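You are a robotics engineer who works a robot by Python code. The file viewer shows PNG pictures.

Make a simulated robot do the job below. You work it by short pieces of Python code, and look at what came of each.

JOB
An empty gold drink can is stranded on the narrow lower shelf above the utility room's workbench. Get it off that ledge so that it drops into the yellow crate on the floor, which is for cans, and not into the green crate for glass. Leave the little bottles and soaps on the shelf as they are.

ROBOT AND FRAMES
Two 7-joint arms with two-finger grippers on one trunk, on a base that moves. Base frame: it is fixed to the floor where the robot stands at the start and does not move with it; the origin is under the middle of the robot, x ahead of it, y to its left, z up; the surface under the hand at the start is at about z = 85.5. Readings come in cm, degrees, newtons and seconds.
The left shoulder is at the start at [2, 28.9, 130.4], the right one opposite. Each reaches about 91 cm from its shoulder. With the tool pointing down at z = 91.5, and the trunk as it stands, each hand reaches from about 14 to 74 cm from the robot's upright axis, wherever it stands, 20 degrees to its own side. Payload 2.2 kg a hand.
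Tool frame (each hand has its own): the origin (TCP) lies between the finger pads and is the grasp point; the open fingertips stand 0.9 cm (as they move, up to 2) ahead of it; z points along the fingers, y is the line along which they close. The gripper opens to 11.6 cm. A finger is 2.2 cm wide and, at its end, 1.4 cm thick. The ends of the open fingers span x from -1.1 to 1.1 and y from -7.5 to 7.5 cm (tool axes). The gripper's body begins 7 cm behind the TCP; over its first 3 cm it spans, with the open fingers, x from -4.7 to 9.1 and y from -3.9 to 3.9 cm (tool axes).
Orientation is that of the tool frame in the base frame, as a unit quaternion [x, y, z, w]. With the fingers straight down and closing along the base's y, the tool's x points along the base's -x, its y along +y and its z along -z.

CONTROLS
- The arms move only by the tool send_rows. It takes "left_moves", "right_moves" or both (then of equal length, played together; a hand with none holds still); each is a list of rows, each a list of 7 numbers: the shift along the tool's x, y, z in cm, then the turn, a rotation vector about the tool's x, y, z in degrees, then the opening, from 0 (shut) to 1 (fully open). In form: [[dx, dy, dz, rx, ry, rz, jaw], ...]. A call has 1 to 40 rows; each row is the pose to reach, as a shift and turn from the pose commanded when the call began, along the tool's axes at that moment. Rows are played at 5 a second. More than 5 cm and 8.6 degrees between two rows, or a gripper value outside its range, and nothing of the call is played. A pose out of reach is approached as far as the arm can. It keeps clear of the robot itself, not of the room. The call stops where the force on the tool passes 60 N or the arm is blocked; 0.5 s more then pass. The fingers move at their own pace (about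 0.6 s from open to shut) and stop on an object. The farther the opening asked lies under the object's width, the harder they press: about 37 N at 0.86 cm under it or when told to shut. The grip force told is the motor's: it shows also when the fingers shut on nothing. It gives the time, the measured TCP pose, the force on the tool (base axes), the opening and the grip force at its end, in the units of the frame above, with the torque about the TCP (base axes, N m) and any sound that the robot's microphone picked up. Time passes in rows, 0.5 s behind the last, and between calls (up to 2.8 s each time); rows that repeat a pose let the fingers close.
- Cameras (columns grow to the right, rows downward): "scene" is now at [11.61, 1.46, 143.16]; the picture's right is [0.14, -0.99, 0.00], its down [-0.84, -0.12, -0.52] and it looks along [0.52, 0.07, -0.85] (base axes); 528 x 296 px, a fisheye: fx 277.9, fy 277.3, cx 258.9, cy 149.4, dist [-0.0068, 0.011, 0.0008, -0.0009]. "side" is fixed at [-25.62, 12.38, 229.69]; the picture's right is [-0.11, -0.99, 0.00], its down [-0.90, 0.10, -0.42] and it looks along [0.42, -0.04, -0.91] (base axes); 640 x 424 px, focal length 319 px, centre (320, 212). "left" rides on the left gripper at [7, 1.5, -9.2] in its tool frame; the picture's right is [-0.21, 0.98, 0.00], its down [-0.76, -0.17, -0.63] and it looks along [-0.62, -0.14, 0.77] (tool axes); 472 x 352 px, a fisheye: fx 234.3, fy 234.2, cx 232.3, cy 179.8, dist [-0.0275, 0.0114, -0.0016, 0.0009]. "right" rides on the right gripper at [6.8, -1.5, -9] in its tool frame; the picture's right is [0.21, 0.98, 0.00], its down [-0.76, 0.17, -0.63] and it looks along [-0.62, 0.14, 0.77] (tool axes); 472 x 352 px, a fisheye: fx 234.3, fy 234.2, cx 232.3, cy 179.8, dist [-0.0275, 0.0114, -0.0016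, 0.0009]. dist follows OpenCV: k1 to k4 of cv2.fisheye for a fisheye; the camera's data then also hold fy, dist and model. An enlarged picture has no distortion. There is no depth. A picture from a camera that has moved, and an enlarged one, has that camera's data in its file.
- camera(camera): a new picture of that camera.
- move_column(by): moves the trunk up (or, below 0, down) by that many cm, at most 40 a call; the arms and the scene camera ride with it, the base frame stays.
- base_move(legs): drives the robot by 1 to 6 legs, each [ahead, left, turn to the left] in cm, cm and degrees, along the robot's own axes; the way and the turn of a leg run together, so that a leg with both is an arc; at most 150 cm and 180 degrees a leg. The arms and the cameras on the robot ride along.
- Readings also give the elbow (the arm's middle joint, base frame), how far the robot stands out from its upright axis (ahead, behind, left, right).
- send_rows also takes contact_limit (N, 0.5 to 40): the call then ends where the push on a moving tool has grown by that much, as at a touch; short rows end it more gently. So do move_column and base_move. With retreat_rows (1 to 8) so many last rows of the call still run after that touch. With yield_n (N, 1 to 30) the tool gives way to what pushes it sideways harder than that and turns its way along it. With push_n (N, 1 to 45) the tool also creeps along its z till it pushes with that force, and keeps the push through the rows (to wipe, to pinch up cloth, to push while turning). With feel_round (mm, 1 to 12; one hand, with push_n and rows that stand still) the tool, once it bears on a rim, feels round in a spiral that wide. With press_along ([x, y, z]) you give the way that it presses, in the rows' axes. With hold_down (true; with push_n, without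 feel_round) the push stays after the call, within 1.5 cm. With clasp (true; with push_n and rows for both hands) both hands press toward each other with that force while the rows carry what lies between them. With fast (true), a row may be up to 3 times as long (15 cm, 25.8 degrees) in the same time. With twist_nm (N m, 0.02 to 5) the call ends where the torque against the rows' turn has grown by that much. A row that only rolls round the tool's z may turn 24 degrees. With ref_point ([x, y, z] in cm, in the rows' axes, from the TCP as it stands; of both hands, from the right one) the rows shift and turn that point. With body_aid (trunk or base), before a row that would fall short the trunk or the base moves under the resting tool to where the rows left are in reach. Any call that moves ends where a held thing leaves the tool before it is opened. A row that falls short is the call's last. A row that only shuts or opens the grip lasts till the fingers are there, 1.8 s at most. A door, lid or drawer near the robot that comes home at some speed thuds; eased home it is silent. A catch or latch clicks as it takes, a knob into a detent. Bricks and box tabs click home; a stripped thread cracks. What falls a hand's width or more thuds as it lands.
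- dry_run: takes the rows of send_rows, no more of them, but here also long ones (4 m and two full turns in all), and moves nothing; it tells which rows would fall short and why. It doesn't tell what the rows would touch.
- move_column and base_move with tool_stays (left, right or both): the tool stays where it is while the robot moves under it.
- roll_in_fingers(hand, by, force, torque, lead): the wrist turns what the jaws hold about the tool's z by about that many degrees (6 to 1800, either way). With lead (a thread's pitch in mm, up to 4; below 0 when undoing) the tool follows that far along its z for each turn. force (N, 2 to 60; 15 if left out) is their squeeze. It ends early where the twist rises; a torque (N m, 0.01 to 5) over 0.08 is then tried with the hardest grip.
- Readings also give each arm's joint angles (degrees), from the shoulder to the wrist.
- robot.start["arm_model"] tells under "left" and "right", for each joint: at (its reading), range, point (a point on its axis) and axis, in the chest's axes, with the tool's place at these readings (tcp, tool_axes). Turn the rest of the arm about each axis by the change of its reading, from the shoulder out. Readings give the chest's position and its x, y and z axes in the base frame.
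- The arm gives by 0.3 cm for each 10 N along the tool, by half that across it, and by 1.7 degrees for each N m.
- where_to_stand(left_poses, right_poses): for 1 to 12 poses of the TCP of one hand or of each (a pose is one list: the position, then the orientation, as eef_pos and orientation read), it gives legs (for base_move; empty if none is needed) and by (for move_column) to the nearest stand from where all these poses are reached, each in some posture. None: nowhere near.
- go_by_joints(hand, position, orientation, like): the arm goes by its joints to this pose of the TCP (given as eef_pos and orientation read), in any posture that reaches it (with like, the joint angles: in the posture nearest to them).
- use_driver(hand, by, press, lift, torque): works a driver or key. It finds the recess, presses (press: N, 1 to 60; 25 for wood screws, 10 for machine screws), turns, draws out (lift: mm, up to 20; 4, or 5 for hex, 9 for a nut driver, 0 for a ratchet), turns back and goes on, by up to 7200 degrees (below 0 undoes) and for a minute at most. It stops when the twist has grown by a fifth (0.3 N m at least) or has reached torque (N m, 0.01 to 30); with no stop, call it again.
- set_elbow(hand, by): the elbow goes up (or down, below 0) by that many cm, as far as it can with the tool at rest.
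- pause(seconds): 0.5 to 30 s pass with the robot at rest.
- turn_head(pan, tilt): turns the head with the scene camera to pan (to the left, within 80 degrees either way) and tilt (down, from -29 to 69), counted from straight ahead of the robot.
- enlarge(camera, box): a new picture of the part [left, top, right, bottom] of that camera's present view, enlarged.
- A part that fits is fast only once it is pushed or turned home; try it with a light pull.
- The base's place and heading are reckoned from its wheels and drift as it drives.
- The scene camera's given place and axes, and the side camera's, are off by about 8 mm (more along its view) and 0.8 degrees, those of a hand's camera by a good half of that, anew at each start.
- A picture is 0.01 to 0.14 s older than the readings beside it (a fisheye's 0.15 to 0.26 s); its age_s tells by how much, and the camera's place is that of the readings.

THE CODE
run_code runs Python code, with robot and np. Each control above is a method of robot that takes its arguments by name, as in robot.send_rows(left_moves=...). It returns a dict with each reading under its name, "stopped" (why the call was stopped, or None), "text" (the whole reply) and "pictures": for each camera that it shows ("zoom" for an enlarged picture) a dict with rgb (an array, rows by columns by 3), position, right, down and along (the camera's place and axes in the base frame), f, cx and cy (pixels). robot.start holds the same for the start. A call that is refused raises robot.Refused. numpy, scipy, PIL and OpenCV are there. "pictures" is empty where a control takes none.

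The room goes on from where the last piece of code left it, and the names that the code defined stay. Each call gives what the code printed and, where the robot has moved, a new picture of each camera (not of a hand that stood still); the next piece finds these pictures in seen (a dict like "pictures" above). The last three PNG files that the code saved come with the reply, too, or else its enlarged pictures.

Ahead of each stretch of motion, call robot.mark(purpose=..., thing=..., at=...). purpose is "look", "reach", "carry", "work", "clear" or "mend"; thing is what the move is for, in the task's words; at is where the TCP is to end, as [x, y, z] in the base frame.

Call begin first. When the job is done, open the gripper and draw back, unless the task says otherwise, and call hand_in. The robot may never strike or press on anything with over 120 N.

Request:
begin()

```text
The code runs in /workdir/runs/start0.
t: 0.0
left_eef_pos: [31.06, 42.93, 99.87]
left_orientation: [0.0, 1.0, 0.0, -0.001]
left_wrist_force: [0.1, 0.1, -0.1]
left_torque: [0.0, -0.01, 0.0]
left_gripper_width: 11.45
left_grasp_force: 0.0
left_joint angles: [139.0, 17.7, -19.0, 134.0, -7.7, -1.9, -17.9]
left_elbow: [26.76, 40.91, 154.51]
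right_eef_pos: [32.39, 6.01, 157.74]
right_orientation: [0.0, 1.0, 0.0, 0.001]
right_wrist_force: [-0.6, 0.1, 1.0]
right_torque: [0.01, 0.02, 0.03]
right_gripper_width: 11.45
right_grasp_force: 0.2
right_joint angles: [160.1, -10.6, 63.8, 48.6, -14.4, -112.3, 57.9]
right_elbow: [15.08, -19.44, 162.84]
trunk travel left (down, up): [-44.7, 4.3]
robot x, y, heading: [-0.01, 0.14, 0.1]
stands out: [37.7, 27.6, 50.5, 35.2]
chest position: [0.43, 0.3, 130.2]
chest axes: [[1.0, 0.0, -0.003], [0.0, 1.0, -0.0027], [0.003, 0.0027, 1.0]]
head pan, tilt: [8.3, 58.2]
at 0 s; pictures: scene, right, left, side
```

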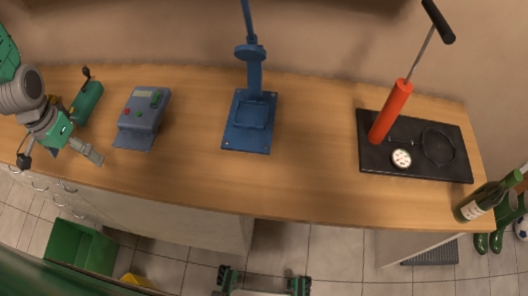

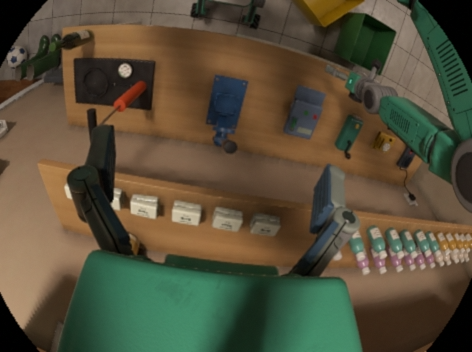

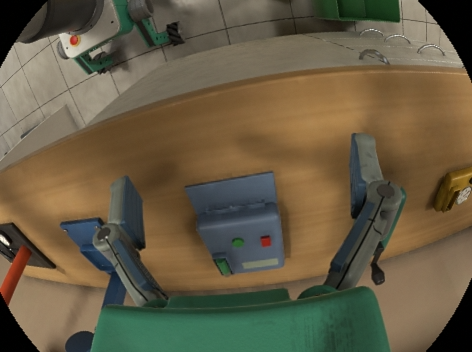

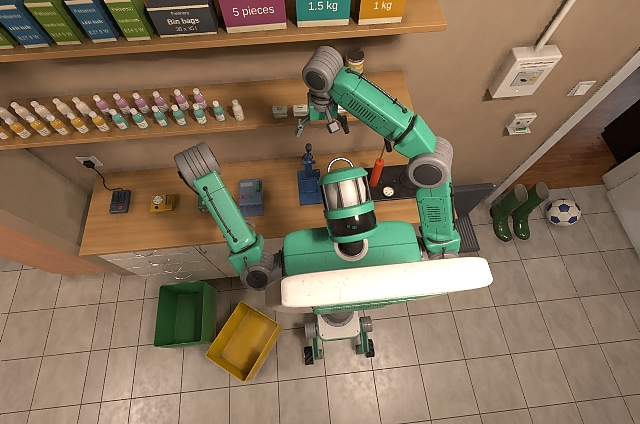

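```python
from PIL import Image
import json
s=robot.start
print(s.keys())
for k,p in s['pictures'].items():
    print(k,{a:(b if a!='rgb' else b.shape) for a,b in p.items()})
print(s['arm_model'])
r=robot.enlarge(camera='side',box=[260,20,440,140])
Image.fromarray(r['pictures']['zoom']['rgb']).save('a.png')
print(r['text'])
r2=robot.enlarge(camera='side',box=[130,250,340,390])
Image.fromarray(r2['pictures']['zoom']['rgb']).save('b.png')
r3=robot.enlarge(camera='right',box=[20,130,300,330])
Image.fromarray(r3['pictures']['zoom']['rgb']).save('c.png')
```

```text
dict_keys(['stopped', 'text', 't', 'left_eef_pos', 'left_orientation', 'left_wrist_force', 'left_torque', 'left_gripper_width', 'left_grasp_force', 'left_joint angles', 'left_elbow', 'right_eef_pos', 'right_orientation', 'right_wrist_force', 'right_torque', 'right_gripper_width', 'right_grasp_force', 'right_joint angles', 'right_elbow', 'trunk travel left (down, up)', 'robot x, y, heading', 'stands out', 'chest position', 'chest axes', 'head pan, tilt', 'pictures', 'arm_model'])
scene {'position': array([ 11.61,   1.46, 143.16]), 'right': array([ 0.144 , -0.9896,  0.0022]), 'down': array([-0.8423, -0.1238, -0.5246]), 'along': array([ 0.5194,  0.0737, -0.8513]), 'f': 277.9, 'cx': 258.9, 'cy': 149.4, 'fy': 277.3, 'dist': array([-0.0068,  0.011 ,  0.0008, -0.0009]), 'model': 'fisheye', 'age_s': 0.18, 'rgb': (296, 528, 3)}
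right {'position': array([ 25.51,   4.44, 166.7 ]), 'right': array([-0.2148,  0.9766, -0.0016]), 'down': array([0.7571, 0.1675, 0.6315]), 'along': array([ 0.6169,  0.1344, -0.7754]), 'f': 234.3, 'cx': 232.3, 'cy': 179.8, 'fy': 234.2, 'dist': array([-0.0275,  0.0114, -0.0016,  0.0009]), 'model': 'fisheye', 'age_s': 0.191, 'rgb': (352, 472, 3)}
left {'position': array([ 23.91,  44.41, 108.97]), 'right': array([ 0.2138,  0.9768, -0.0018]), 'down': array([ 0.7574, -0.1646,  0.6319]), 'along': array([ 0.617 , -0.1364, -0.775 ]), 'f': 234.3, 'cx': 232.3, 'cy': 179.8, 'fy': 234.2, 'dist': array([-0.0275,  0.0114, -0.0016,  0.0009]), 'model': 'fisheye', 'age_s': 0.237, 'rgb': (352, 472, 3)}
side {'position': array([-25.62,  12.38, 229.69]), 'right': array([-0.1062, -0.9943,  0.    ]), 'down': array([-0.9023,  0.0964, -0.4203]), 'along': array([ 0.4179, -0.0446, -0.9074]), 'f': 319.1, 'cx': 320.0, 'cy': 212.0, 'age_s': 0.022, 'rgb': (424, 640, 3)}
{'left': {'at': [139.04, 17.66, -18.96, 134.03, -7.74, -1.85, -17.95], 'range': [[-66.0, 170.0], [-23.0, 147.0], [-147.0, 147.0], [2.0, 144.0], [-164.0, 164.0], [-115.0, 115.0], [-172.0, 172.0]], 'point': [[1.6, 21.21, 0.17], [1.6, 28.5, 0.19], [8.4, 31.8, 8.07], [26.3, 40.45, 24.31], [29.5, 41.96, 13.69], [30.32, 42.29, -9.14], [30.35, 42.32, -14.64]], 'axis': [[0.0, -1.0, -0.0027], [-0.7571, -0.0018, 0.6533], [-0.6225, -0.3015, -0.7223], [-0.4335, 0.9012, -0.0025], [-0.0358, -0.0144, 0.9993], [0.3083, -0.9513, -0.0027], [-0.0051, -0.0045, 1.0]], 'slides': [False, False, False, False, False, False, False], 'tcp': [30.43, 42.38, -29.9], 'tool_axes': [[-1.0, -0.0001, -0.0051], [-0.0002, 1.0, 0.0045], [0.0051, 0.0045, -1.0]]}, 'right': {'at': [160.11, -10.63, 63.79, 48.55, -14.43, -112.29, 57.88], 'range': [[-66.0, 170.0], [-23.0, 147.0],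 [-147.0, 147.0], [2.0, 144.0], [-164.0, 164.0], [-115.0, 115.0], [-172.0, 172.0]], 'point': [[1.61, -21.92, 0.05], [1.61, -29.21, 0.03], [5.23, -27.22, 10.14], [14.8, -19.83, 32.78], [20.09, -12.82, 39.73], [31.27, 5.05, 48.55], [31.31, 5.08, 43.05]], 'axis': [[0.0, -1.0, -0.0027], [0.9414, 0.0009, -0.3374], [0.3316, 0.182, 0.9257], [-0.8721, 0.4335, 0.2272], [0.4893, 0.782, 0.386], [0.8471, -0.5314, 0.0028], [0.0063, 0.0047, -1.0]], 'slides': [False, False, False, False, False, False, False], 'tcp': [31.4, 5.15, 27.79], 'tool_axes': [[-1.0, -0.0003, -0.0063], [-0.0003, 1.0, 0.0047], [0.0063, 0.0047, -1.0]]}}
3.53 times; it has an f, cx and cy of its own
at 0 s; pictures: a.png, b.png, c.png
```

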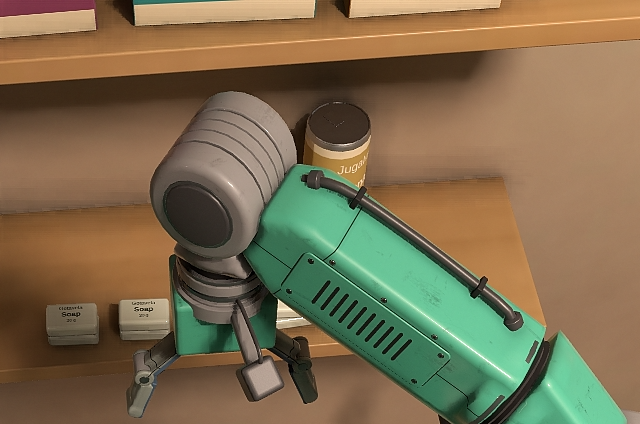

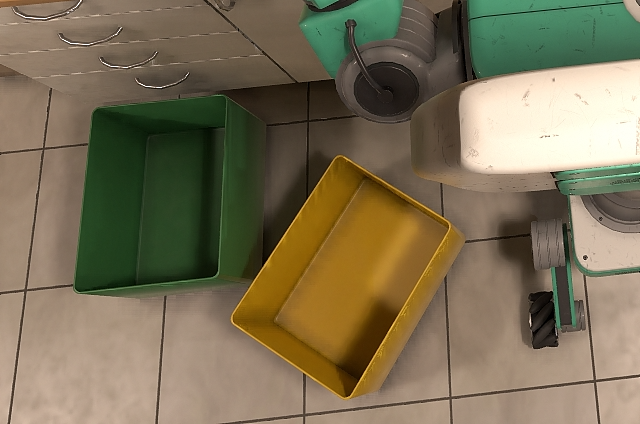

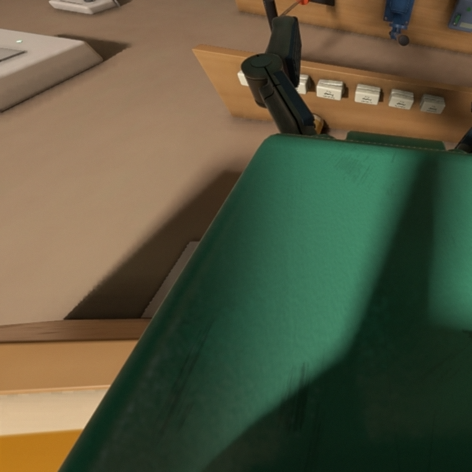

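```python
import cv2
from scipy.spatial.transform import Rotation as R, Slerp
def ray(p,u,v):
    fy=p.get('fy',p['f'])
    x=(u-p['cx'])/p['f']; y=(v-p['cy'])/fy
    if p.get('model')=='fisheye':
        td=np.hypot(x,y); k=p['dist']; th=td
        for i in range(30):
            th=td/(1+k[0]*th**2+k[1]*th**4+k[2]*th**6+k[3]*th**8)
        d=np.array([np.sin(th)*x/max(td,1e-9),np.sin(th)*y/max(td,1e-9),np.cos(th)])
    else: d=np.array([x,y,1.])
    d=d[0]*np.array(p['right'])+d[1]*np.array(p['down'])+d[2]*np.array(p['along'])
    return np.array(p['position'],float),d/np.linalg.norm(d)
def proj(p,X):
    d=np.array(X,float)-p['position']
    x,y,z=d@p['right'],d@p['down'],d@p['along']
    fy=p.get('fy',p['f'])
    if p.get('model')=='fisheye':
        r=np.hypot(x,y); th=np.arctan2(r,z); k=p['dist']
        td=th*(1+k[0]*th**2+k[1]*th**4+k[2]*th**6+k[3]*th**8)
        return np.array([p['cx']+p['f']*td*x/r,p['cy']+fy*td*y/r])
    return np.array([p['cx']+p['f']*x/z,p['cy']+fy*y/z])
def onplane(p,u,v,val,ax=2):
    o,d=ray(p,u,v); return o+d*(val-o[ax])/d[ax]
def tri(*obs):
    A=np.zeros((3,3));b=np.zeros(3);rs=[]
    for p,u,v in obs:
        o,d=ray(p,u,v);M=np.eye(3)-np.outer(d,d);A+=M;b+=M@o;rs.append((o,M))
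    X=np.linalg.solve(A,b)
    return X.round(2),[round(float(np.linalg.norm(M@(X-o))),2) for o,M in rs]
def zoom(cam,box,name):
    p=robot.enlarge(camera=cam,box=box)['pictures']['zoom']
    Image.fromarray(p['rgb']).save(name); return p
np.set_printoptions(precision=2,suppress=True)
P0=s['pictures']
za=r['pictures']['zoom'];zb=r2['pictures']['zoom']
zr0=zoom('right',[25,140,175,270],'a.png')
zr1=zoom('right',[280,0,420,100],'b.png')
zs0=robot.enlarge(camera='scene',box=[20,190,200,296])['pictures']['zoom']
print(tri((P0['right'],38,163),(za,556,345)))
robot.mark(purpose='look',thing='gold can on the lower shelf',at=s['right_eef_pos'])
h=robot.turn_head(pan=-12,tilt=8)
print(h['text'])
```

```text
(array([ 55.4 , -33.68, 133.72]), [0.81, 0.81])
t: 1.6
left_eef_pos: [31.09, 42.92, 99.89]
left_orientation: [0.0, 1.0, 0.0, -0.001]
left_wrist_force: [0.5, -0.5, 0.3]
left_torque: [0.01, -0.01, 0.03]
left_gripper_width: 11.45
left_grasp_force: 0.1
left_joint angles: [139.1, 17.7, -18.9, 133.9, -7.7, -2.1, -17.9]
left_elbow: [26.86, 40.94, 154.7]
right_eef_pos: [32.4, 6.03, 157.73]
right_orientation: [0.0, 1.0, -0.001, 0.001]
right_wrist_force: [0.4, -0.3, 0.4]
right_torque: [0.03, -0.01, 0.02]
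right_gripper_width: 11.45
right_grasp_force: 0.1
right_joint angles: [160.0, -10.7, 63.8, 48.4, -14.4, -112.4, 57.9]
right_elbow: [15.46, -19.68, 162.88]
trunk travel left (down, up): [-44.7, 4.3]
robot x, y, heading: [-0.01, 0.14, 0.1]
stands out: [37.7, 27.6, 50.5, 35.2]
chest position: [0.43, 0.3, 130.2]
chest axes: [[1.0, 0.0, -0.003], [0.0, 1.0, -0.0027], [0.003, 0.0027, 1.0]]
head pan, tilt: [-12.0, 8.1]
at 2 s; pictures: scene, side, a.png, b.png
```

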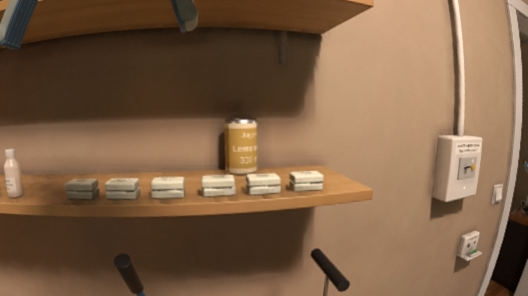

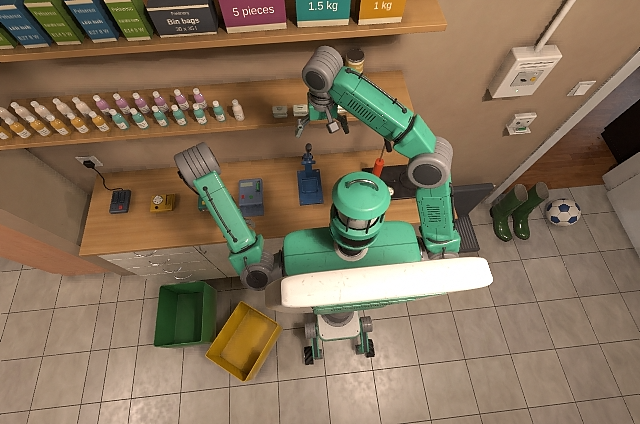

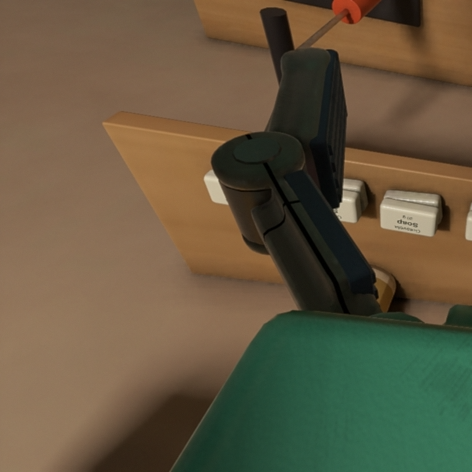

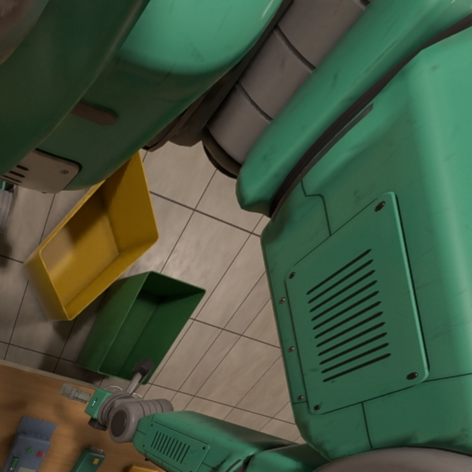

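```python
P1=dict(seen)
zc=zoom('scene',[190,105,300,205],'a.png')
zd=zoom('scene',[150,0,400,230],'b.png')
ze=zoom('side',[330,0,460,130],'c.png')
print(P1['scene']['position'])
```

```text
[ 14.36  -1.73 151.44]
at 2 s; pictures: a.png, b.png, c.png
```

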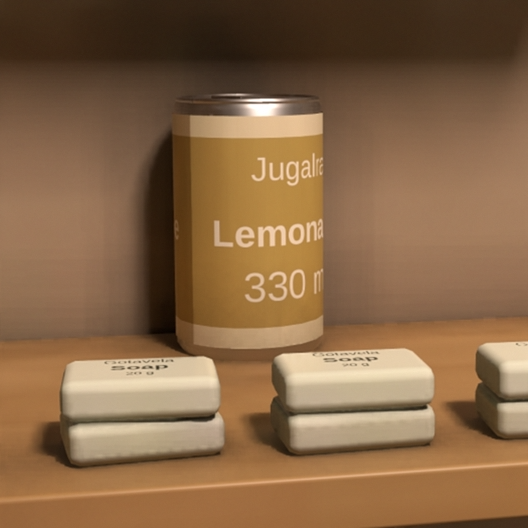

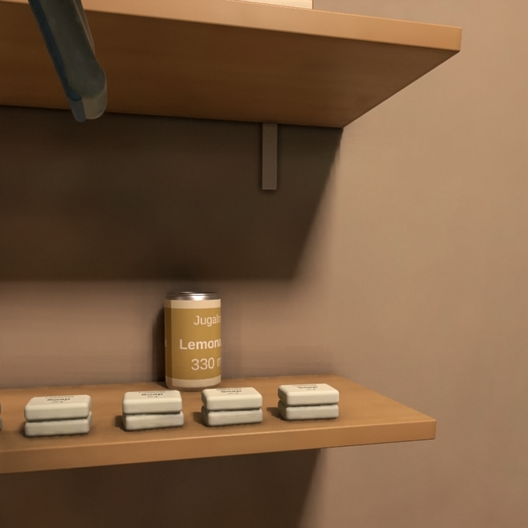

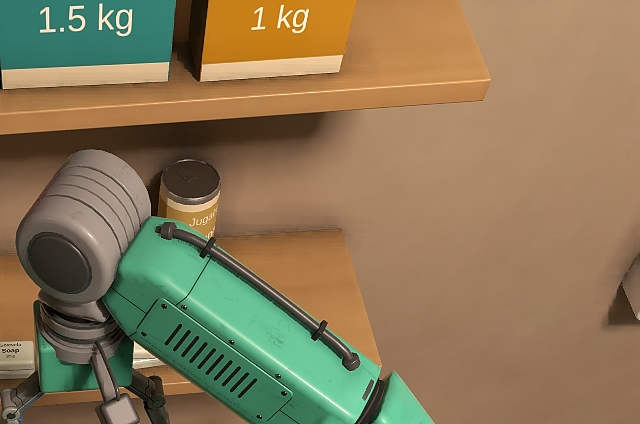

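```python
print('can top',tri((zc,248,98),(za,339,123)), tri((zc,248,98),(ze,191,179)))
print('shelf front top corner',tri((zd,436,421),(zr0,103,123)))
print('shelf back top corner',tri((zd,333,374),(zr0,193,273),(ze,341,229)),tri((zd,333,374),(ze,341,229)))
print('upper front top corner',tri((zd,461,28),(ze,490,80)))
print('upper front bottom corner',tri((zd,460,51),(ze,484,100)))
for z in (132,133,134,135):
    print(z,'can bottom front',onplane(zc,250,357,z), 'corner',onplane(zd,436,421,z),onplane(zr0,103,123,z),'edge',onplane(zd,0,451,z),'back',onplane(ze,341,229,z),onplane(ze,0,254,z))
# crates
print('yellow corners')
print(tri((zb,340,154),(zr1,66,320)))
print(tri((zb,231,320),(zr1,158,238)))
print(tri((zb,451,224),(zr1,37,252)))
for z in (20,25,30):
    print(z,[onplane(zb,*p,z) for p in [(340,154),(231,320),(347,400),(451,224)]])
print('green',tri((zb,225,95),(zr1,100,377)),tri((zb,219,277),(zr1,148,272)),tri((zb,74,293),(zr1,206,290)))
```

```text
can top (array([ 71.98, -10.46, 149.33]), [0.37, 0.37]) (array([ 71.93, -10.46, 149.33]), [0.38, 0.38])
shelf front top corner (array([ 52.73, -29.69, 138.05]), [0.26, 0.26])
shelf back top corner (array([ 75.23, -30.52, 137.64]), [0.6, 0.68, 0.61]) (array([ 75.4 , -30.62, 137.95]), [0.49, 0.49])
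upper front top corner (array([ 53.46, -30.71, 172.17]), [0.3, 0.3])
upper front bottom corner (array([ 53.48, -30.82, 170.38]), [0.34, 0.34])
132 can bottom front [ 94.38 -13.37 132.  ] corner [ 70.52 -43.05 132.  ] [ 58.43 -36.47 132.  ] edge [ 70.1  11.9 132. ] back [ 81.7  -33.87 132.  ] [ 81.97  10.63 132.  ]
133 can bottom front [ 90.26 -12.77 133.  ] corner [ 67.63 -40.92 133.  ] [ 57.48 -35.29 133.  ] edge [ 67.24  11.2  133.  ] back [ 80.6 -33.4 133. ] [ 80.87  10.65 133.  ]
134 can bottom front [ 86.15 -12.17 134.  ] corner [ 64.74 -38.8  134.  ] [ 56.53 -34.11 134.  ] edge [ 64.37  10.5  134.  ] back [ 79.5  -32.92 134.  ] [ 79.77  10.67 134.  ]
135 can bottom front [ 82.03 -11.57 135.  ] corner [ 61.85 -36.67 135.  ] [ 55.58 -32.94 135.  ] edge [ 61.5   9.8 135. ] back [ 78.41 -32.45 135.  ] [ 78.67  10.69 135.  ]
yellow corners
(array([12.68, 57.01, 23.47]), [1.05, 1.05])
(array([-16.68,  77.96,  25.21]), [0.71, 0.71])
(array([-3.53, 34.7 , 25.03]), [0.85, 0.85])
20 [array([13.83, 58.74, 20.  ]), array([-16.11,  80.3 ,  20.  ]), array([-32.61,  57.57,  20.  ]), array([-2.72, 36.09, 20.  ])]
25 [array([12.89, 57.64, 25.  ]), array([-16.34,  78.68,  25.  ]), array([-32.44,  56.49,  25.  ]), array([-3.27, 35.52, 25.  ])]
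30 [array([11.95, 56.53, 30.  ]), array([-16.57,  77.06,  30.  ]), array([-32.28,  55.42,  30.  ]), array([-3.82, 34.96, 30.  ])]
green (array([28.16, 82.27, 25.59]), [0.78, 0.78]) (array([-8.44, 81.37, 23.67]), [0.48, 0.48]) (array([ -8.68, 108.82,  24.59]), [0.81, 0.81])
at 2 s; pictures: none, as the robot has not moved
```

```python
print('press handle',tri((P1['scene'],122,260),(P0['right'],230,147)),tri((P1['scene'],122,260),(P0['side'],308,146)))
print('pump handle',tri((P1['scene'],329,270),(P0['scene'],438,20)))
print('bench edge',[onplane(P0['scene'],u,v,85.5) for u,v in [(100,189),(250,216),(490,231)]])
zs=137.9
print('can bottom front',onplane(zc,250,357,zs))
for u,v in [(75,467),(222,458),(288,455),(432,447)]: print('soap front bottom',onplane(zc,u,v,zs))
x0=onplane(zc,150,463,zs)[0]
print('soap top',onplane(zc,145,380,x0+.3,0),onplane(zc,145,357,x0+3.2,0))
print('can width',onplane(zc,173,200,72,0),onplane(zc,324,200,72,0))
print('bottle',tri((P1['scene'],10,150),(P0['side'],235,101)))
AM=s['arm_model']
def fk(hand,q,rd=s):
    m=AM[hand];Rm=np.eye(3);t=np.zeros(3);pts=[]
    for i in range(7):
        p=np.array(m['point'][i]);a=np.array(m['axis'][i]);a=a/np.linalg.norm(a)
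        pts.append(Rm@p+t)
        Ri=R.from_rotvec(a*np.radians(q[i]-m['at'][i])).as_matrix()
        t=Rm@(p-Ri@p)+t;Rm=Rm@Ri
    C=np.array(rd['chest axes']).T;c=np.array(rd['chest position'])
    return C@(Rm@np.array(m['tcp'])+t)+c, R.from_matrix(C@Rm@np.array(m['tool_axes']).T),[C@p+c for p in pts]
print(fk('left',h['left_joint angles'])[0])
def ori(yaw,tilt,roll=0):
    y,t=np.radians([yaw,tilt])
    z=np.array([np.cos(t)*np.cos(y),np.cos(t)*np.sin(y),-np.sin(t)])
    yy=np.array([np.sin(y),-np.cos(y),0]);x=np.cross(yy,z)
    return R.from_matrix(np.c_[x,yy,z])*R.from_rotvec([0,0,np.radians(roll)])
for yaw in (0,-10,-15):
    print(yaw,robot.where_to_stand(left_poses=[[71.5,-10.4,145]+list(ori(yaw,18).as_quat()),[48,-6,151]+list(ori(yaw,18).as_quat())])['text'])
print(robot.where_to_stand(left_poses=[[-10,57,25,0,1,0,0]])['text'])
print(robot.dry_run(left_moves=[[0,0,-10,0,0,0,1]]))
```

```text
press handle (array([ 44.9 ,   8.73, 133.6 ]), [0.47, 0.47]) (array([ 45.91,   9.36, 133.  ]), [0.23, 0.23])
pump handle (array([ 51.77, -22.18, 124.31]), [0.07, 0.07])
bench edge [array([29.39, 44.28, 85.5 ]), array([29.75,  5.91, 85.5 ]), array([ 30.27, -58.7 ,  85.5 ])]
can bottom front [ 70.09  -9.84 137.9 ]
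soap front bottom [ 56.04  -2.   137.9 ]
soap front bottom [ 56.03  -6.82 137.9 ]
soap front bottom [ 55.91  -9.05 137.9 ]
soap front bottom [ 55.81 -14.06 137.9 ]
soap top [ 56.27  -4.33 140.65] [ 59.17  -4.53 140.73]
can width [ 72.    -6.69 144.77] [ 72.   -13.57 144.63]
bottle (array([ 57.04,  33.04, 146.46]), [0.43, 0.43])
[ 30.84  42.58 100.13]
0 legs: [[7.5, -22.5, 0.0]]
by: 0.0
-10 legs: [[7.5, -15.0, 0.0]]
by: 0.0
-15 legs: [[0.0, 0.0, -15.0]]
by: 0.0
legs: []
by: -40.0
{'stopped': None, 'text': 'every row is in reach', 'every row is in reach': '', 'pictures': {}}
at 2 s; pictures: scene, side
```

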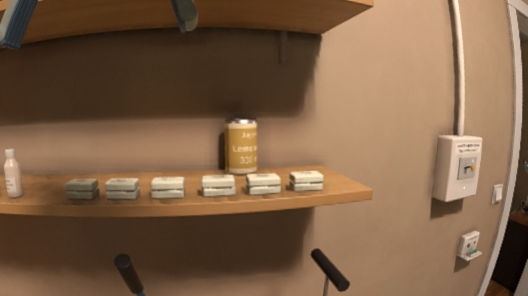

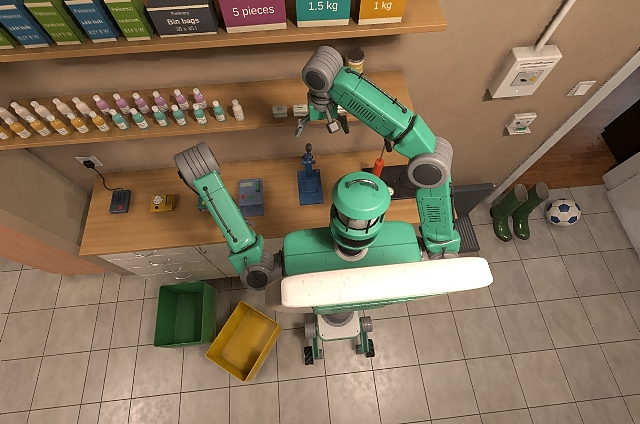

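```python
from scipy.optimize import least_squares
def ik(hand,pos,Rt,q0,rd=s,w=0.002):
    rg=np.array(AM[hand]['range'])
    q0=np.clip(q0,rg[:,0]+1.01,rg[:,1]-1.01)
    def f(q):
        p,Rm,_=fk(hand,q,rd)
        return np.r_[p-pos,(Rm*Rt.inv()).as_rotvec()*30,w*(q-q0)]
    r=least_squares(f,q0,bounds=(rg[:,0]+1,rg[:,1]-1),max_nfev=60)
    return r.x,np.linalg.norm(r.fun[:6])
rng=np.random.default_rng(0)
def sols(hand,pos,Rt,n=8,rd=s):
    rg=np.array(AM[hand]['range'])
    for i in range(n):
        q,e=ik(hand,np.array(pos),Rt,np.array(AM[hand]['at']) if i==0 else rng.uniform(rg[:,0],rg[:,1]),rd)
        if e<0.3 or i==0: print('  ',q.round(0),round(e,2),fk(hand,q,rd)[2][3].round(0))
for hand,yaw in (('left',-12),('right',0)):
    for pos in ([71.5,-10.4,145],[48,-8,151]):
        print(hand,pos);sols(hand,pos,ori(yaw,18))
        print(robot.where_to_stand(**{hand+'_poses':[pos+list(ori(yaw,18).as_quat())]})['text'])
zf=zoom('side',[280,290,400,375],'a.png')
zg=zoom('right',[170,0,290,60],'b.png')
zh=zoom('left',[40,0,220,100],'c.png')
```

```text
left [71.5, -10.4, 145]
   [130. -11.  56.  56.  77.  41.  76.] 0.0 [ 30.  19. 152.]
   [ 106.   -7.  103.   56. -141.  -64. -121.] 0.0 [ 36.  21. 141.]
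   [ 121.   -7.   75.   56. -119.  -51. -109.] 0.0 [ 33.  21. 148.]
   [122.  -7.  73.  56.  63.  51.  72.] 0.03 [ 33.  21. 148.]
   [ 132.  -12.   53.   56. -100.  -39. -103.] 0.0 [ 29.  19. 152.]
   [ 91. -15. 135.  56.  12.  72.  41.] 0.0 [ 37.  17. 133.]
   [ 141.  -22.   30.   56.  -73.  -25. -105.] 0.0 [ 25.  14. 154.]
legs: [[0.0, -7.5, 0.0], [0.0, 0.0, -15.0]]
by: 0.0
left [48, -8, 151]
   [167.  -3.  57.  99.  88.  45.  99.] 0.0 [ 12.  24. 165.]
   [166.  -2.  59.  99. -94. -47. -81.] 0.0 [ 13.  25. 165.]
   [114.   2. 112.  99.  45.  99.  75.] 0.01 [ 35.  27. 146.]
   [169.  -4.  55.  99.  89.  43.  99.] 0.0 [ 11.  23. 165.]
legs: [[0.0, 7.5, 0.0]]
by: 0.0
right [71.5, -10.4, 145]
   [152.  -8.  20.  82.  83.  22. 101.] 0.0 [ 22. -23. 160.]
   [126.  18.  71.  82.  55.  59.  80.] 0.0 [ 32. -37. 150.]
   [ 82.   5. 141.  82.  10.  86.  38.] 0.01 [ 38. -30. 128.]
   [154. -18.   8.  82.  94.  11. 103.] 0.01 [ 20. -17. 160.]
   [155. -22.   3.  82. -76.  -6. -83.] 0.01 [ 19. -15. 159.]
   [ 137.   12.   52.   82. -116.  -47.  -92.] 0.0 [ 28. -34. 155.]
legs: []
by: 0.0
right [48, -8, 151]
   [169.  15.  54. 115.  81.  56. 100.] 0.0 [ 11. -36. 165.]
   [168.  16.  55. 115.  81.  58. 100.] 0.0 [ 11. -36. 165.]
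   [145.  25.  80. 115.  69.  82.  93.] 0.02 [ 22. -41. 158.]
   [169.  15.  54. 115.  81.  56. 100.] 0.0 [ 11. -36. 165.]
   [107.  17. 121. 115.  43. 114.  71.] 0.0 [ 36. -37. 142.]
   [107.  17. 121. 115.  43. 114.  71.] 0.0 [ 36. -37. 142.]
legs: []
by: 0.0
at 2 s; pictures: scene, side, a.png, b.png, c.png
```

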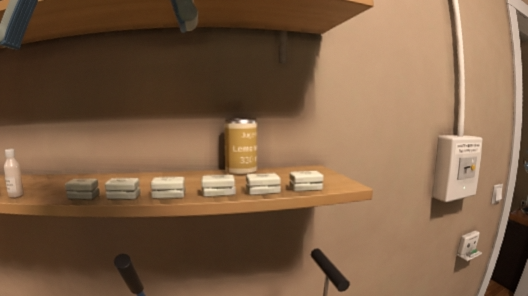

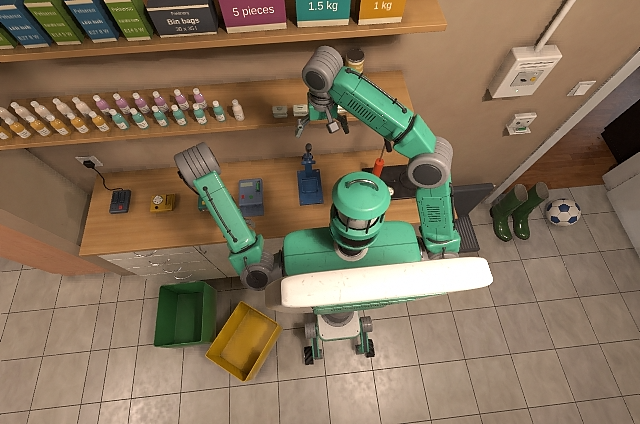

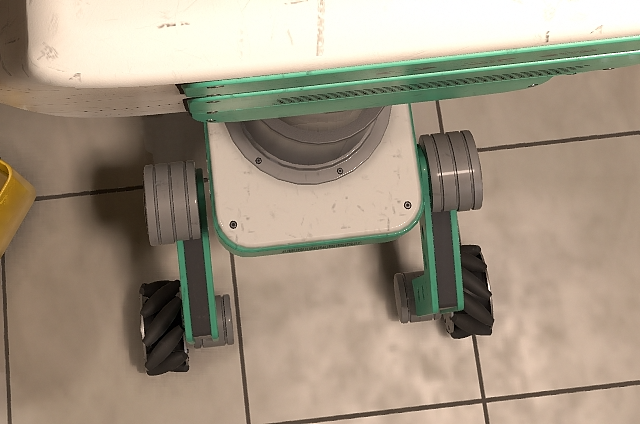

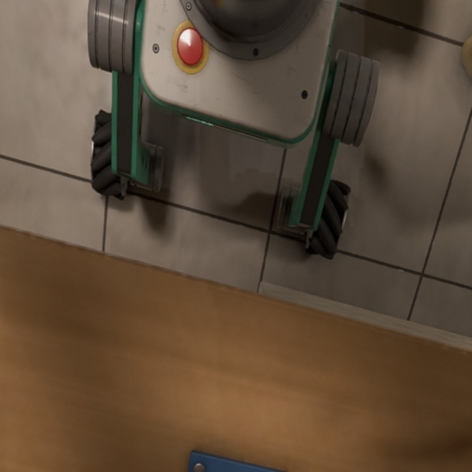

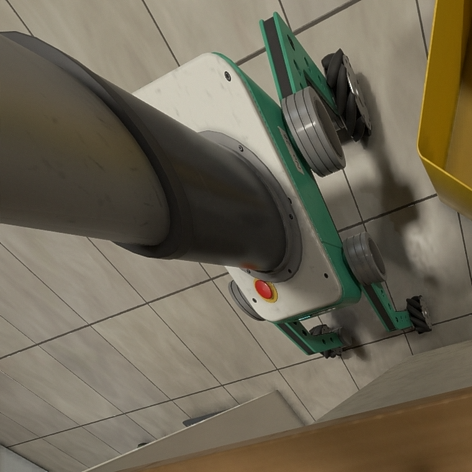

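```python
def rows_from(p0,R0,poses):
    out=[]
    for p,Rt,j in poses:
        out.append([*map(float,R0.inv().apply(np.array(p)-p0)),*map(float,np.degrees((R0.inv()*Rt).as_rotvec())),float(j)])
    return out
def steps(p0,R0,poses):
    ps=[np.array(p0)]+[np.array(p[0]) for p in poses];Rs=[R0]+[p[1] for p in poses]
    return max(np.linalg.norm(a-b) for a,b in zip(ps,ps[1:])),max(np.degrees((a.inv()*b).magnitude()) for a,b in zip(Rs,Rs[1:]))
def ease(n,k=3):
    v=np.minimum(np.minimum(np.arange(1,n+1),np.arange(n,0,-1))/k,1.);return np.cumsum(v)/v.sum()
p0=np.array(h['right_eef_pos']);R0=R.from_quat(h['right_orientation']);q0=np.array(h['right_joint angles'])
Rg=ori(0,18);G=np.array([71.6,-10.3,145.0]);pre=G-Rg.apply([0,0,14])
print(pre)
q1,e=ik('right',pre,Rg,np.array([150,12,55,105,-105,-50,-85.]));print(q1,e)
print(np.degrees((Rg*R0.inv()).as_rotvec()))
poses=[];q=q0.copy()
for u in ease(28):
    pj,Rj,pts=fk('right',q0+(q1-q0)*u)
    p=p0+(pre-p0)*np.array([u**1.5,1-(1-u)**1.3,u])
    if u>0.9999: Rj=Rg
    poses.append((p,Rj,1))
    q,e=ik('right',p,Rj,q)
    pts=fk('right',q)[2]
    print(round(u,2),pj.round(0),p.round(0),'z',Rj.apply([0,0,1]),'cam',(p+Rj.apply([9,-1.5,-9])).round(0),'wr',pts[5].round(0),q.round(0),round(e,2))
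print(steps(p0,R0,poses))
rows=rows_from(p0,R0,poses)
print(robot.dry_run(right_moves=rows)['text'])
```

```text
[ 58.29 -10.3  149.33]
[ 155.36   16.45   51.8   103.67 -108.81  -53.44  -84.3 ] 7.582218940320718e-05
[-105.91    0.15  145.46]
0.01 [ 33.   5. 158.] [ 32.   6. 158.] z [ 0.02 -0.   -1.  ] cam [ 23.   4. 166.] wr [ 32.   6. 178.] [ 160.  -11.   64.   48.  -15. -112.   56.] 0.0
0.04 [ 34.   5. 157.] [ 33.   5. 157.] z [ 0.05 -0.01 -1.  ] cam [ 23.   3. 166.] wr [ 31.   6. 178.] [ 161.  -10.   64.   51.  -17. -110.   53.] 0.0
0.08 [ 35.   4. 157.] [ 33.   4. 157.] z [ 0.11 -0.03 -0.99] cam [ 23.   2. 165.] wr [ 31.   5. 178.] [ 162.   -8.   64.   55.  -20. -108.   49.] 0.0
0.12 [ 37.   3. 156.] [ 33.   4. 157.] z [ 0.16 -0.05 -0.99] cam [ 24.   1. 164.] wr [ 30.   5. 177.] [ 163.   -7.   65.   58.  -23. -106.   45.] 0.0
0.15 [ 39.   2. 156.] [ 34.   3. 156.] z [ 0.21 -0.08 -0.97] cam [ 24.  -1. 164.] wr [ 30.   4. 177.] [ 163.   -5.   65.   61.  -27. -104.   40.] 0.0
0.19 [ 40.   1. 155.] [ 35.   2. 156.] z [ 0.26 -0.1  -0.96] cam [ 25.  -2. 163.] wr [ 29.   4. 176.] [ 164.   -4.   66.   64.  -30. -102.   36.] 0.0
0.23 [ 42.  -0. 155.] [ 35.   1. 156.] z [ 0.31 -0.12 -0.94] cam [ 25.  -3. 163.] wr [ 29.   4. 175.] [ 164.   -3.   66.   67.  -33. -100.   31.] 0.0
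0.27 [ 43.  -1. 155.] [ 36.   1. 155.] z [ 0.36 -0.15 -0.92] cam [ 26.  -4. 162.] wr [ 28.   4. 175.] [165.  -2.  66.  70. -37. -98.  27.] 0.0
0.31 [ 45.  -2. 154.] [ 37.  -0. 155.] z [ 0.41 -0.17 -0.9 ] cam [ 27.  -5. 162.] wr [ 28.   3. 174.] [165.  -1.  66.  73. -40. -97.  22.] 0.0
0.35 [ 46.  -3. 154.] [ 38.  -1. 155.] z [ 0.46 -0.19 -0.87] cam [ 28.  -7. 161.] wr [ 28.   3. 173.] [165.   0.  66.  75. -44. -95.  17.] 0.0
0.38 [ 47.  -4. 154.] [ 39.  -2. 154.] z [ 0.5  -0.21 -0.84] cam [ 29.  -8. 161.] wr [ 28.   3. 172.] [165.   1.  67.  78. -48. -93.  12.] 0.0
0.42 [ 49.  -5. 154.] [ 40.  -2. 154.] z [ 0.55 -0.22 -0.81] cam [ 31.  -9. 161.] wr [ 28.   2. 171.] [164.   2.  66.  81. -51. -92.   7.] 0.0
0.46 [ 50.  -6. 153.] [ 41.  -3. 154.] z [ 0.59 -0.24 -0.77] cam [ 32.  -9. 161.] wr [ 28.   2. 170.] [164.   3.  66.  83. -55. -90.   2.] 0.0
0.5 [ 51.  -7. 153.] [ 42.  -4. 154.] z [ 0.63 -0.25 -0.74] cam [ 34. -10. 161.] wr [ 28.   1. 169.] [164.   4.  66.  85. -59. -88.  -4.] 0.0
0.54 [ 52.  -8. 153.] [ 43.  -4. 153.] z [ 0.67 -0.25 -0.7 ] cam [ 35. -11. 161.] wr [ 29.   1. 168.] [164.   5.  66.  88. -63. -87.  -9.] 0.0
0.58 [ 53.  -8. 153.] [ 44.  -5. 153.] z [ 0.71 -0.25 -0.66] cam [ 37. -11. 161.] wr [ 29.   0. 167.] [163.   6.  65.  90. -66. -85. -15.] 0.0
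0.62 [ 54.  -9. 153.] [ 45.  -6. 153.] z [ 0.74 -0.25 -0.62] cam [ 38. -12. 162.] wr [ 30.  -0. 165.] [163.   7.  65.  92. -70. -83. -20.] 0.0
0.65 [ 55.  -9. 153.] [ 46.  -6. 152.] z [ 0.77 -0.25 -0.58] cam [ 40. -12. 162.] wr [ 30.  -1. 164.] [162.   8.  64.  95. -74. -81. -26.] 0.0
0.69 [ 56. -10. 152.] [ 47.  -7. 152.] z [ 0.8  -0.24 -0.55] cam [ 41. -12. 162.] wr [ 31.  -2. 163.] [161.   9.  63.  96. -78. -78. -32.] 0.0
0.73 [ 56. -10. 152.] [ 49.  -7. 152.] z [ 0.83 -0.22 -0.51] cam [ 43. -12. 162.] wr [ 31.  -3. 162.] [161.  10.  62.  98. -82. -76. -38.] 0.0
0.77 [ 57. -11. 152.] [ 50.  -8. 151.] z [ 0.86 -0.2  -0.47] cam [ 44. -12. 162.] wr [ 32.  -4. 161.] [160.  11.  61. 100. -86. -73. -44.] 0.0
0.81 [ 57. -11. 152.] [ 51.  -8. 151.] z [ 0.88 -0.18 -0.44] cam [ 46. -12. 162.] wr [ 33.  -5. 160.] [160.  12.  60. 101. -90. -71. -51.] 0.0
0.85 [ 58. -11. 151.] [ 53.  -9. 151.] z [ 0.9  -0.15 -0.41] cam [ 47. -11. 162.] wr [ 34.  -6. 159.] [159.  13.  58. 102. -94. -68. -57.] 0.0
0.88 [ 58. -11. 151.] [ 54.  -9. 150.] z [ 0.92 -0.12 -0.38] cam [ 49. -11. 162.] wr [ 35.  -7. 158.] [158.  14.  57. 103. -98. -65. -64.] 0.0
0.92 [ 58. -11. 150.] [ 55. -10. 150.] z [ 0.93 -0.08 -0.35] cam [ 50. -10. 162.] wr [ 36.  -8. 157.] [ 157.   15.   55.  104. -102.  -61.  -70.] 0.0
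0.96 [ 58. -11. 150.] [ 57. -10. 150.] z [ 0.94 -0.04 -0.33] cam [ 51.  -9. 161.] wr [ 37.  -9. 156.] [ 156.   16.   53.  104. -105.  -57.  -77.] 0.0
0.99 [ 58. -10. 150.] [ 58. -10. 149.] z [ 0.95 -0.01 -0.32] cam [ 52.  -9. 161.] wr [ 38. -10. 156.] [ 156.   16.   52.  104. -108.  -55.  -82.] 0.0
1.0 [ 58. -10. 149.] [ 58. -10. 149.] z [ 0.95  0.   -0.31] cam [ 53.  -9. 161.] wr [ 39. -10. 156.] [ 155.   16.   52.  104. -109.  -53.  -84.] 0.0
(np.float64(1.5249065253460379), np.float64(8.638953076085544))
every row is in reach
at 2 s; pictures: scene, side
```

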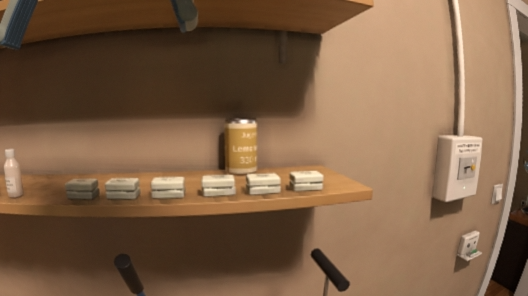

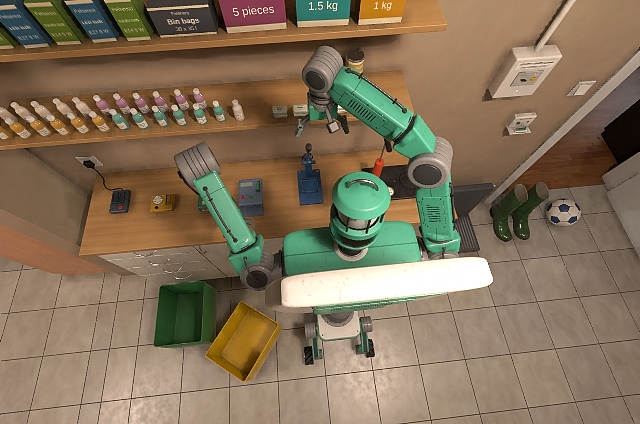

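```python
pf,Rf,_=fk('right',q0);dp=p0-pf;dR=(R0*Rf.inv()).as_rotvec()
poses=[]
for u in ease(30):
    pj,Rj,pts=fk('right',q0+(q1-q0)*u)
    pl=p0+(pre-p0)*u
    poses.append((0.5*(pj+dp*(1-u))+0.5*pl,R.from_rotvec(dR*(1-u))*Rj,1))
print(steps(p0,R0,poses))
rows=rows_from(p0,R0,poses)
d=robot.dry_run(right_moves=rows)['text'];print(d)
if d.startswith('every'):
    robot.mark(purpose='reach',thing='empty gold drink can',at=[float(x) for x in pre])
    a=robot.send_rows(right_moves=rows);print(a['text'])
```

```text
(np.float64(1.4763540629530139), np.float64(8.021218521210336))
every row is in reach
t: 8.7
left_eef_pos: [31.07, 42.9, 99.9]
left_orientation: [0.0, 1.0, 0.0, -0.001]
left_wrist_force: [0.2, 0.3, 0.7]
left_torque: [0.01, 0.01, 0.03]
left_gripper_width: 11.45
left_grasp_force: 0.0
left_joint angles: [139.1, 18.0, -19.1, 133.9, -7.9, -2.1, -18.1]
left_elbow: [26.76, 41.15, 154.21]
right_eef_pos: [58.09, -10.48, 149.55]
right_orientation: [0.809, -0.002, 0.587, 0.001]
right_wrist_force: [0.3, -0.6, -0.7]
right_torque: [-0.01, -0.01, -0.02]
right_gripper_width: 11.45
right_grasp_force: 0.0
right_joint angles: [157.8, 16.0, 49.9, 104.6, -107.4, -51.9, -83.7]
right_elbow: [17.52, -36.45, 162.5]
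right joints allow a turn about the tool's z of: [310.0, -90.0]
trunk travel left (down, up): [-44.7, 4.3]
robot x, y, heading: [-0.01, 0.14, 0.1]
stands out: [59.4, 27.6, 50.4, 43.8]
chest position: [0.38, 0.22, 130.23]
chest axes: [[1.0, 0.0, -0.0032], [0.0, 1.0, -0.0012], [0.0032, 0.0012, 1.0]]
head pan, tilt: [-12.0, 8.0]
at 9 s; pictures: scene, right, side
```

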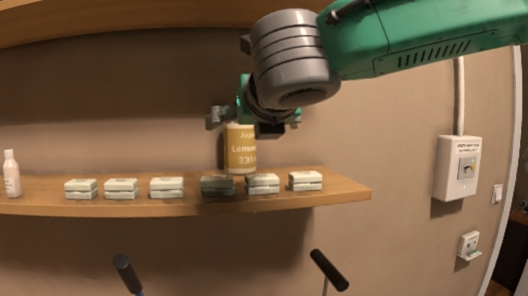

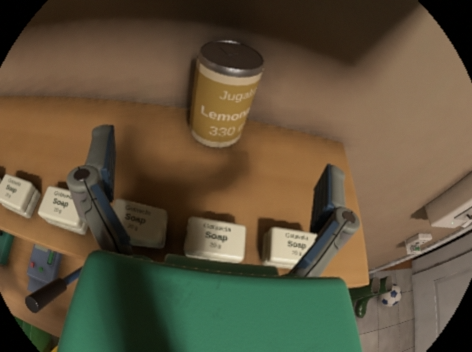

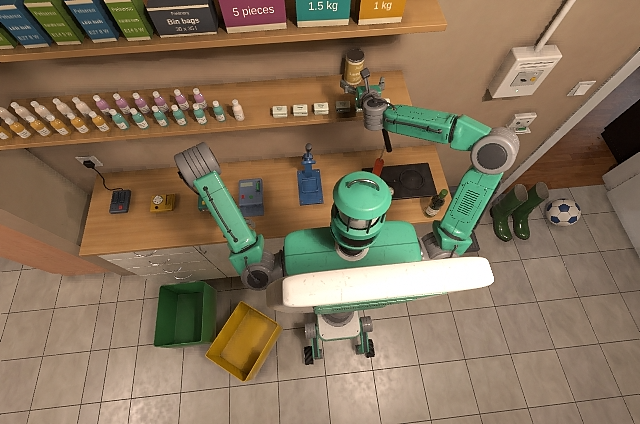

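```python
P2=dict(seen)
zi=zoom('right',[165,30,290,155],'a.png')
from PIL import ImageDraw
im=Image.fromarray(zi['rgb']).resize((944,944),Image.LANCZOS);dr=ImageDraw.Draw(im)
for z in (137.9,149.3):
    for t in np.linspace(0,2*np.pi,40):
        u,v=proj(zi,[72+3.3*np.cos(t),-10.4+3.3*np.sin(t),z])*2
        dr.ellipse([u-1.5,v-1.5,u+1.5,v+1.5],fill='cyan')
im.save('a.png');print(zi['position'],zi['f'],zi['rgb'].shape)
```

```text
[ 51.78  -8.99 158.77] 697.6 (472, 472, 3)
at 9 s; pictures: a.png
```

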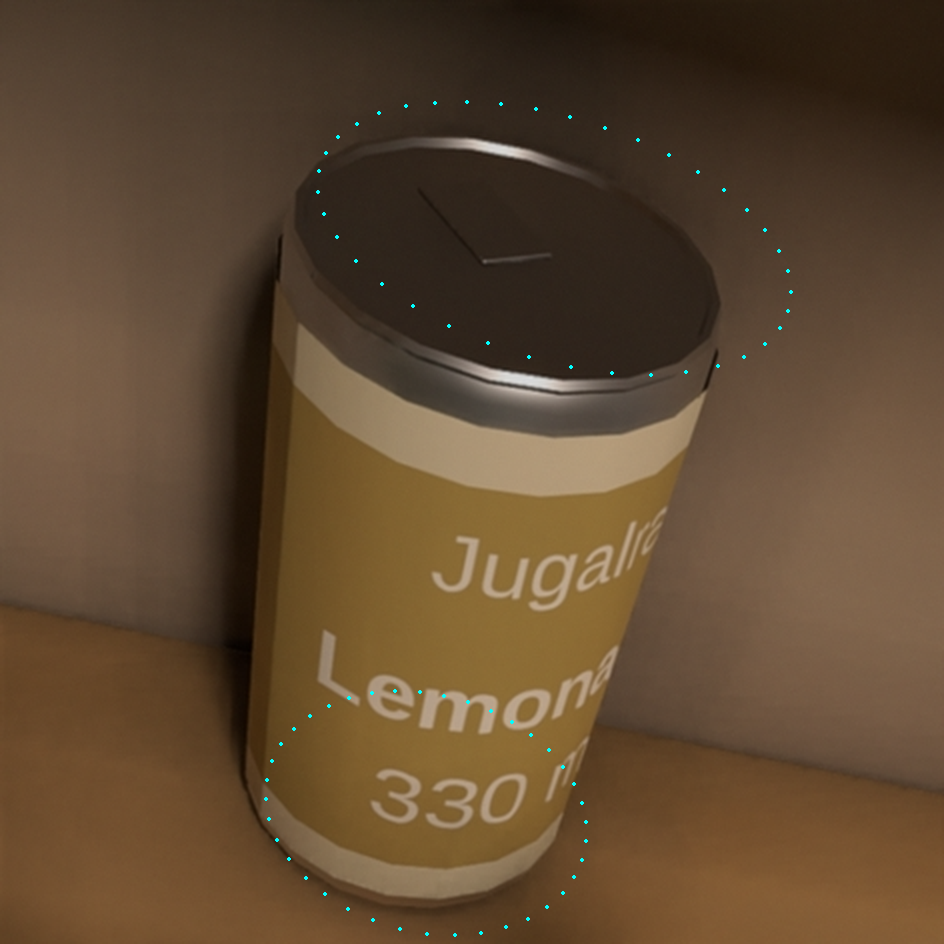

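```python
def az(p,u,v):
    o,d=ray(p,u,v);return np.arctan2(d[1],d[0])
al=np.mean([az(zi,273/2,330/2),az(zi,247/2,750/2)]);ar=np.mean([az(zi,704/2,398/2),az(zi,563/2,812/2)])
print(np.degrees([al,ar]))
D=3.3/np.sin((al-ar)/2);print(D,zi['position'][:2]+D*np.array([np.cos((al+ar)/2),np.sin((al+ar)/2)]))
print(tri((zi,507/2,250/2),(zc,248,98),(za,339,123)))
print('wall',onplane(zi,0,607/2,137.9),onplane(zi,943/2,791/2,137.9))
print('bottom front',onplane(zi,400/2,906/2,137.9))
```

```text
[  6.62 -11.36]
21.11055143704357 [72.87 -9.86]
(array([ 71.57, -10.17, 149.34]), [0.52, 0.14, 0.65])
wall [ 75.23  -1.05 137.9 ] [ 75.52 -22.01 137.9 ]
bottom front [ 69.26 -10.08 137.9 ]
at 9 s; pictures: none, as the robot has not moved
```

```python
def cur(rd,hand='right'): return np.array(rd[hand+'_eef_pos']),R.from_quat(rd[hand+'_orientation'])
p0,R0=cur(a)
G=np.array([71.9,-10.0,145.0])
poses=[(p0+(G-p0)*u,Rg,1-0.2*u) for u in ease(10)]
poses+=[(G,Rg,0.62),(G,Rg,0.535)]
robot.mark(purpose='reach',thing='empty gold drink can',at=[float(x) for x in G])
b=robot.send_rows(right_moves=rows_from(p0,R0,poses));print(b['text'])
```

```text
t: 12.1
left_eef_pos: [31.09, 42.92, 99.89]
left_orientation: [0.0, 1.0, 0.0, -0.001]
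left_wrist_force: [0.3, 0.0, 0.1]
left_mean force: [-0.14, 0.18, -0.02]
left_torque: [-0.01, -0.03, 0.01]
left_gripper_width: 11.45
left_grasp_force: 0.0
left_joint angles: [139.2, 18.0, -19.2, 134.0, -7.9, -2.0, -18.1]
left_elbow: [26.81, 40.7, 154.32]
right_eef_pos: [71.83, -9.76, 144.94]
right_orientation: [0.809, 0.003, 0.588, 0.0]
right_wrist_force: [0.7, 0.6, 0.1]
right_mean force: [0.04, 0.14, 0.12]
right_torque: [0.0, -0.02, 0.0]
right_gripper_width: 6.2
right_grasp_force: 5.0
right_joint angles: [141.0, 8.5, 45.5, 81.5, -111.9, -42.5, -88.6]
right_elbow: [26.38, -32.06, 157.27]
right joints allow a turn about the tool's z of: [310.0, -90.0]
trunk travel left (down, up): [-44.7, 4.3]
robot x, y, heading: [-0.01, 0.14, 0.1]
stands out: [74.2, 27.6, 50.4, 39.7]
chest position: [0.44, 0.15, 130.27]
chest axes: [[1.0, 0.0, -0.004], [0.0, 1.0, -0.0016], [0.004, 0.0016, 1.0]]
head pan, tilt: [-12.0, 8.0]
at 12 s; pictures: scene, right, side
```

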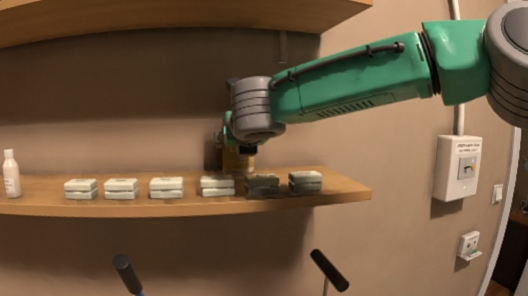

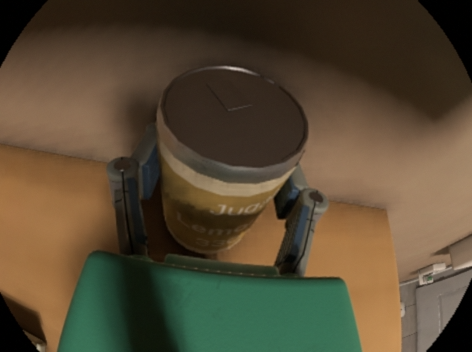

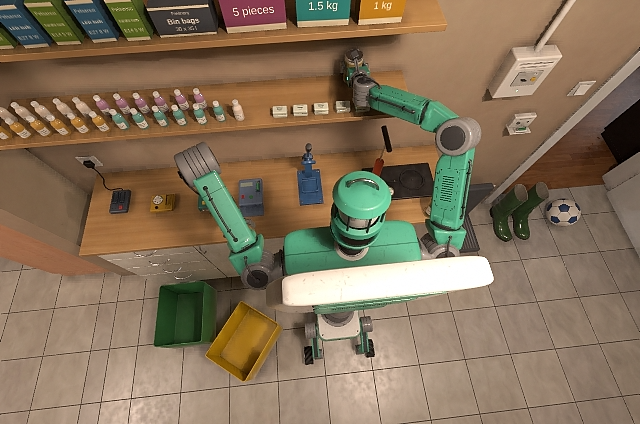

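```python
P3=dict(seen)
zj=zoom('right',[100,50,350,290],'a.png')
zk=zoom('left',[0,0,200,150],'b.png')
print('top',onplane(P3['right'],233,113,149.3))
for X in [(-80,20,0),(-80,-40,0),(-100,-80,0),(-60,50,0),(-60,50,100)]:
    print(X,proj(zk,X),proj(P0['right'],X),proj(P0['side'],X))
print([onplane(zh,u,v,0) for u,v in [(5,450),(5,5),(150,5),(400,5),(5,250)]])
print('wheels',onplane(zf,143,372,5),onplane(zf,492,333,5),onplane(zg,345,255,5))
p0,R0=G,Rg
from scipy.interpolate import PchipInterpolator
W=np.array([G,G+[-1.2,0,3],G+[-5,0,5.8],G+[-12,-.5,6.3],G+[-24,-3,6.0]])
sl=np.r_[0,np.cumsum(np.linalg.norm(np.diff(W,axis=0),axis=1))];sp=PchipInterpolator(sl/sl[-1],W)
poses=[(sp(u),Rg,0.535) for u in ease(16,4)]
rows=rows_from(p0,R0,poses);print(steps(p0,R0,poses),robot.dry_run(right_moves=rows)['text'])
```

```text
top [ 71.24  -9.06 149.3 ]
(-80, 20, 0) [  52.75 -908.49] [290.23 -97.43] [316.9  463.93]
(-80, -40, 0) [-259.8 -474.6] [ 201.11 -113.56] [418.19 450.53]
(-100, -80, 0) [-868.33 -818.95] [ 151.84 -132.42] [495.42 484.13]
(-60, 50, 0) [ 413.12 -472.41] [326.39 -62.11] [264.01 429.6 ]
(-60, 50, 100) [565.95 863.12] [ 424.87 -123.54] [214.02 491.92]
[array([  30.02, -230.94,    0.  ]), array([-50.76, -51.83,   0.  ]), array([-43.61, -19.36,   0.  ]), array([-31.3 ,  36.49,   0.  ]), array([ -23.75, -111.73,    0.  ])]
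wheels [-27.33  22.46   5.  ] [-27.59 -22.54   5.  ] [26.2  23.04  5.  ]
(np.float64(2.196158192525818), np.float64(0.0)) every row is in reach
at 12 s; pictures: scene, side, a.png, b.png
```

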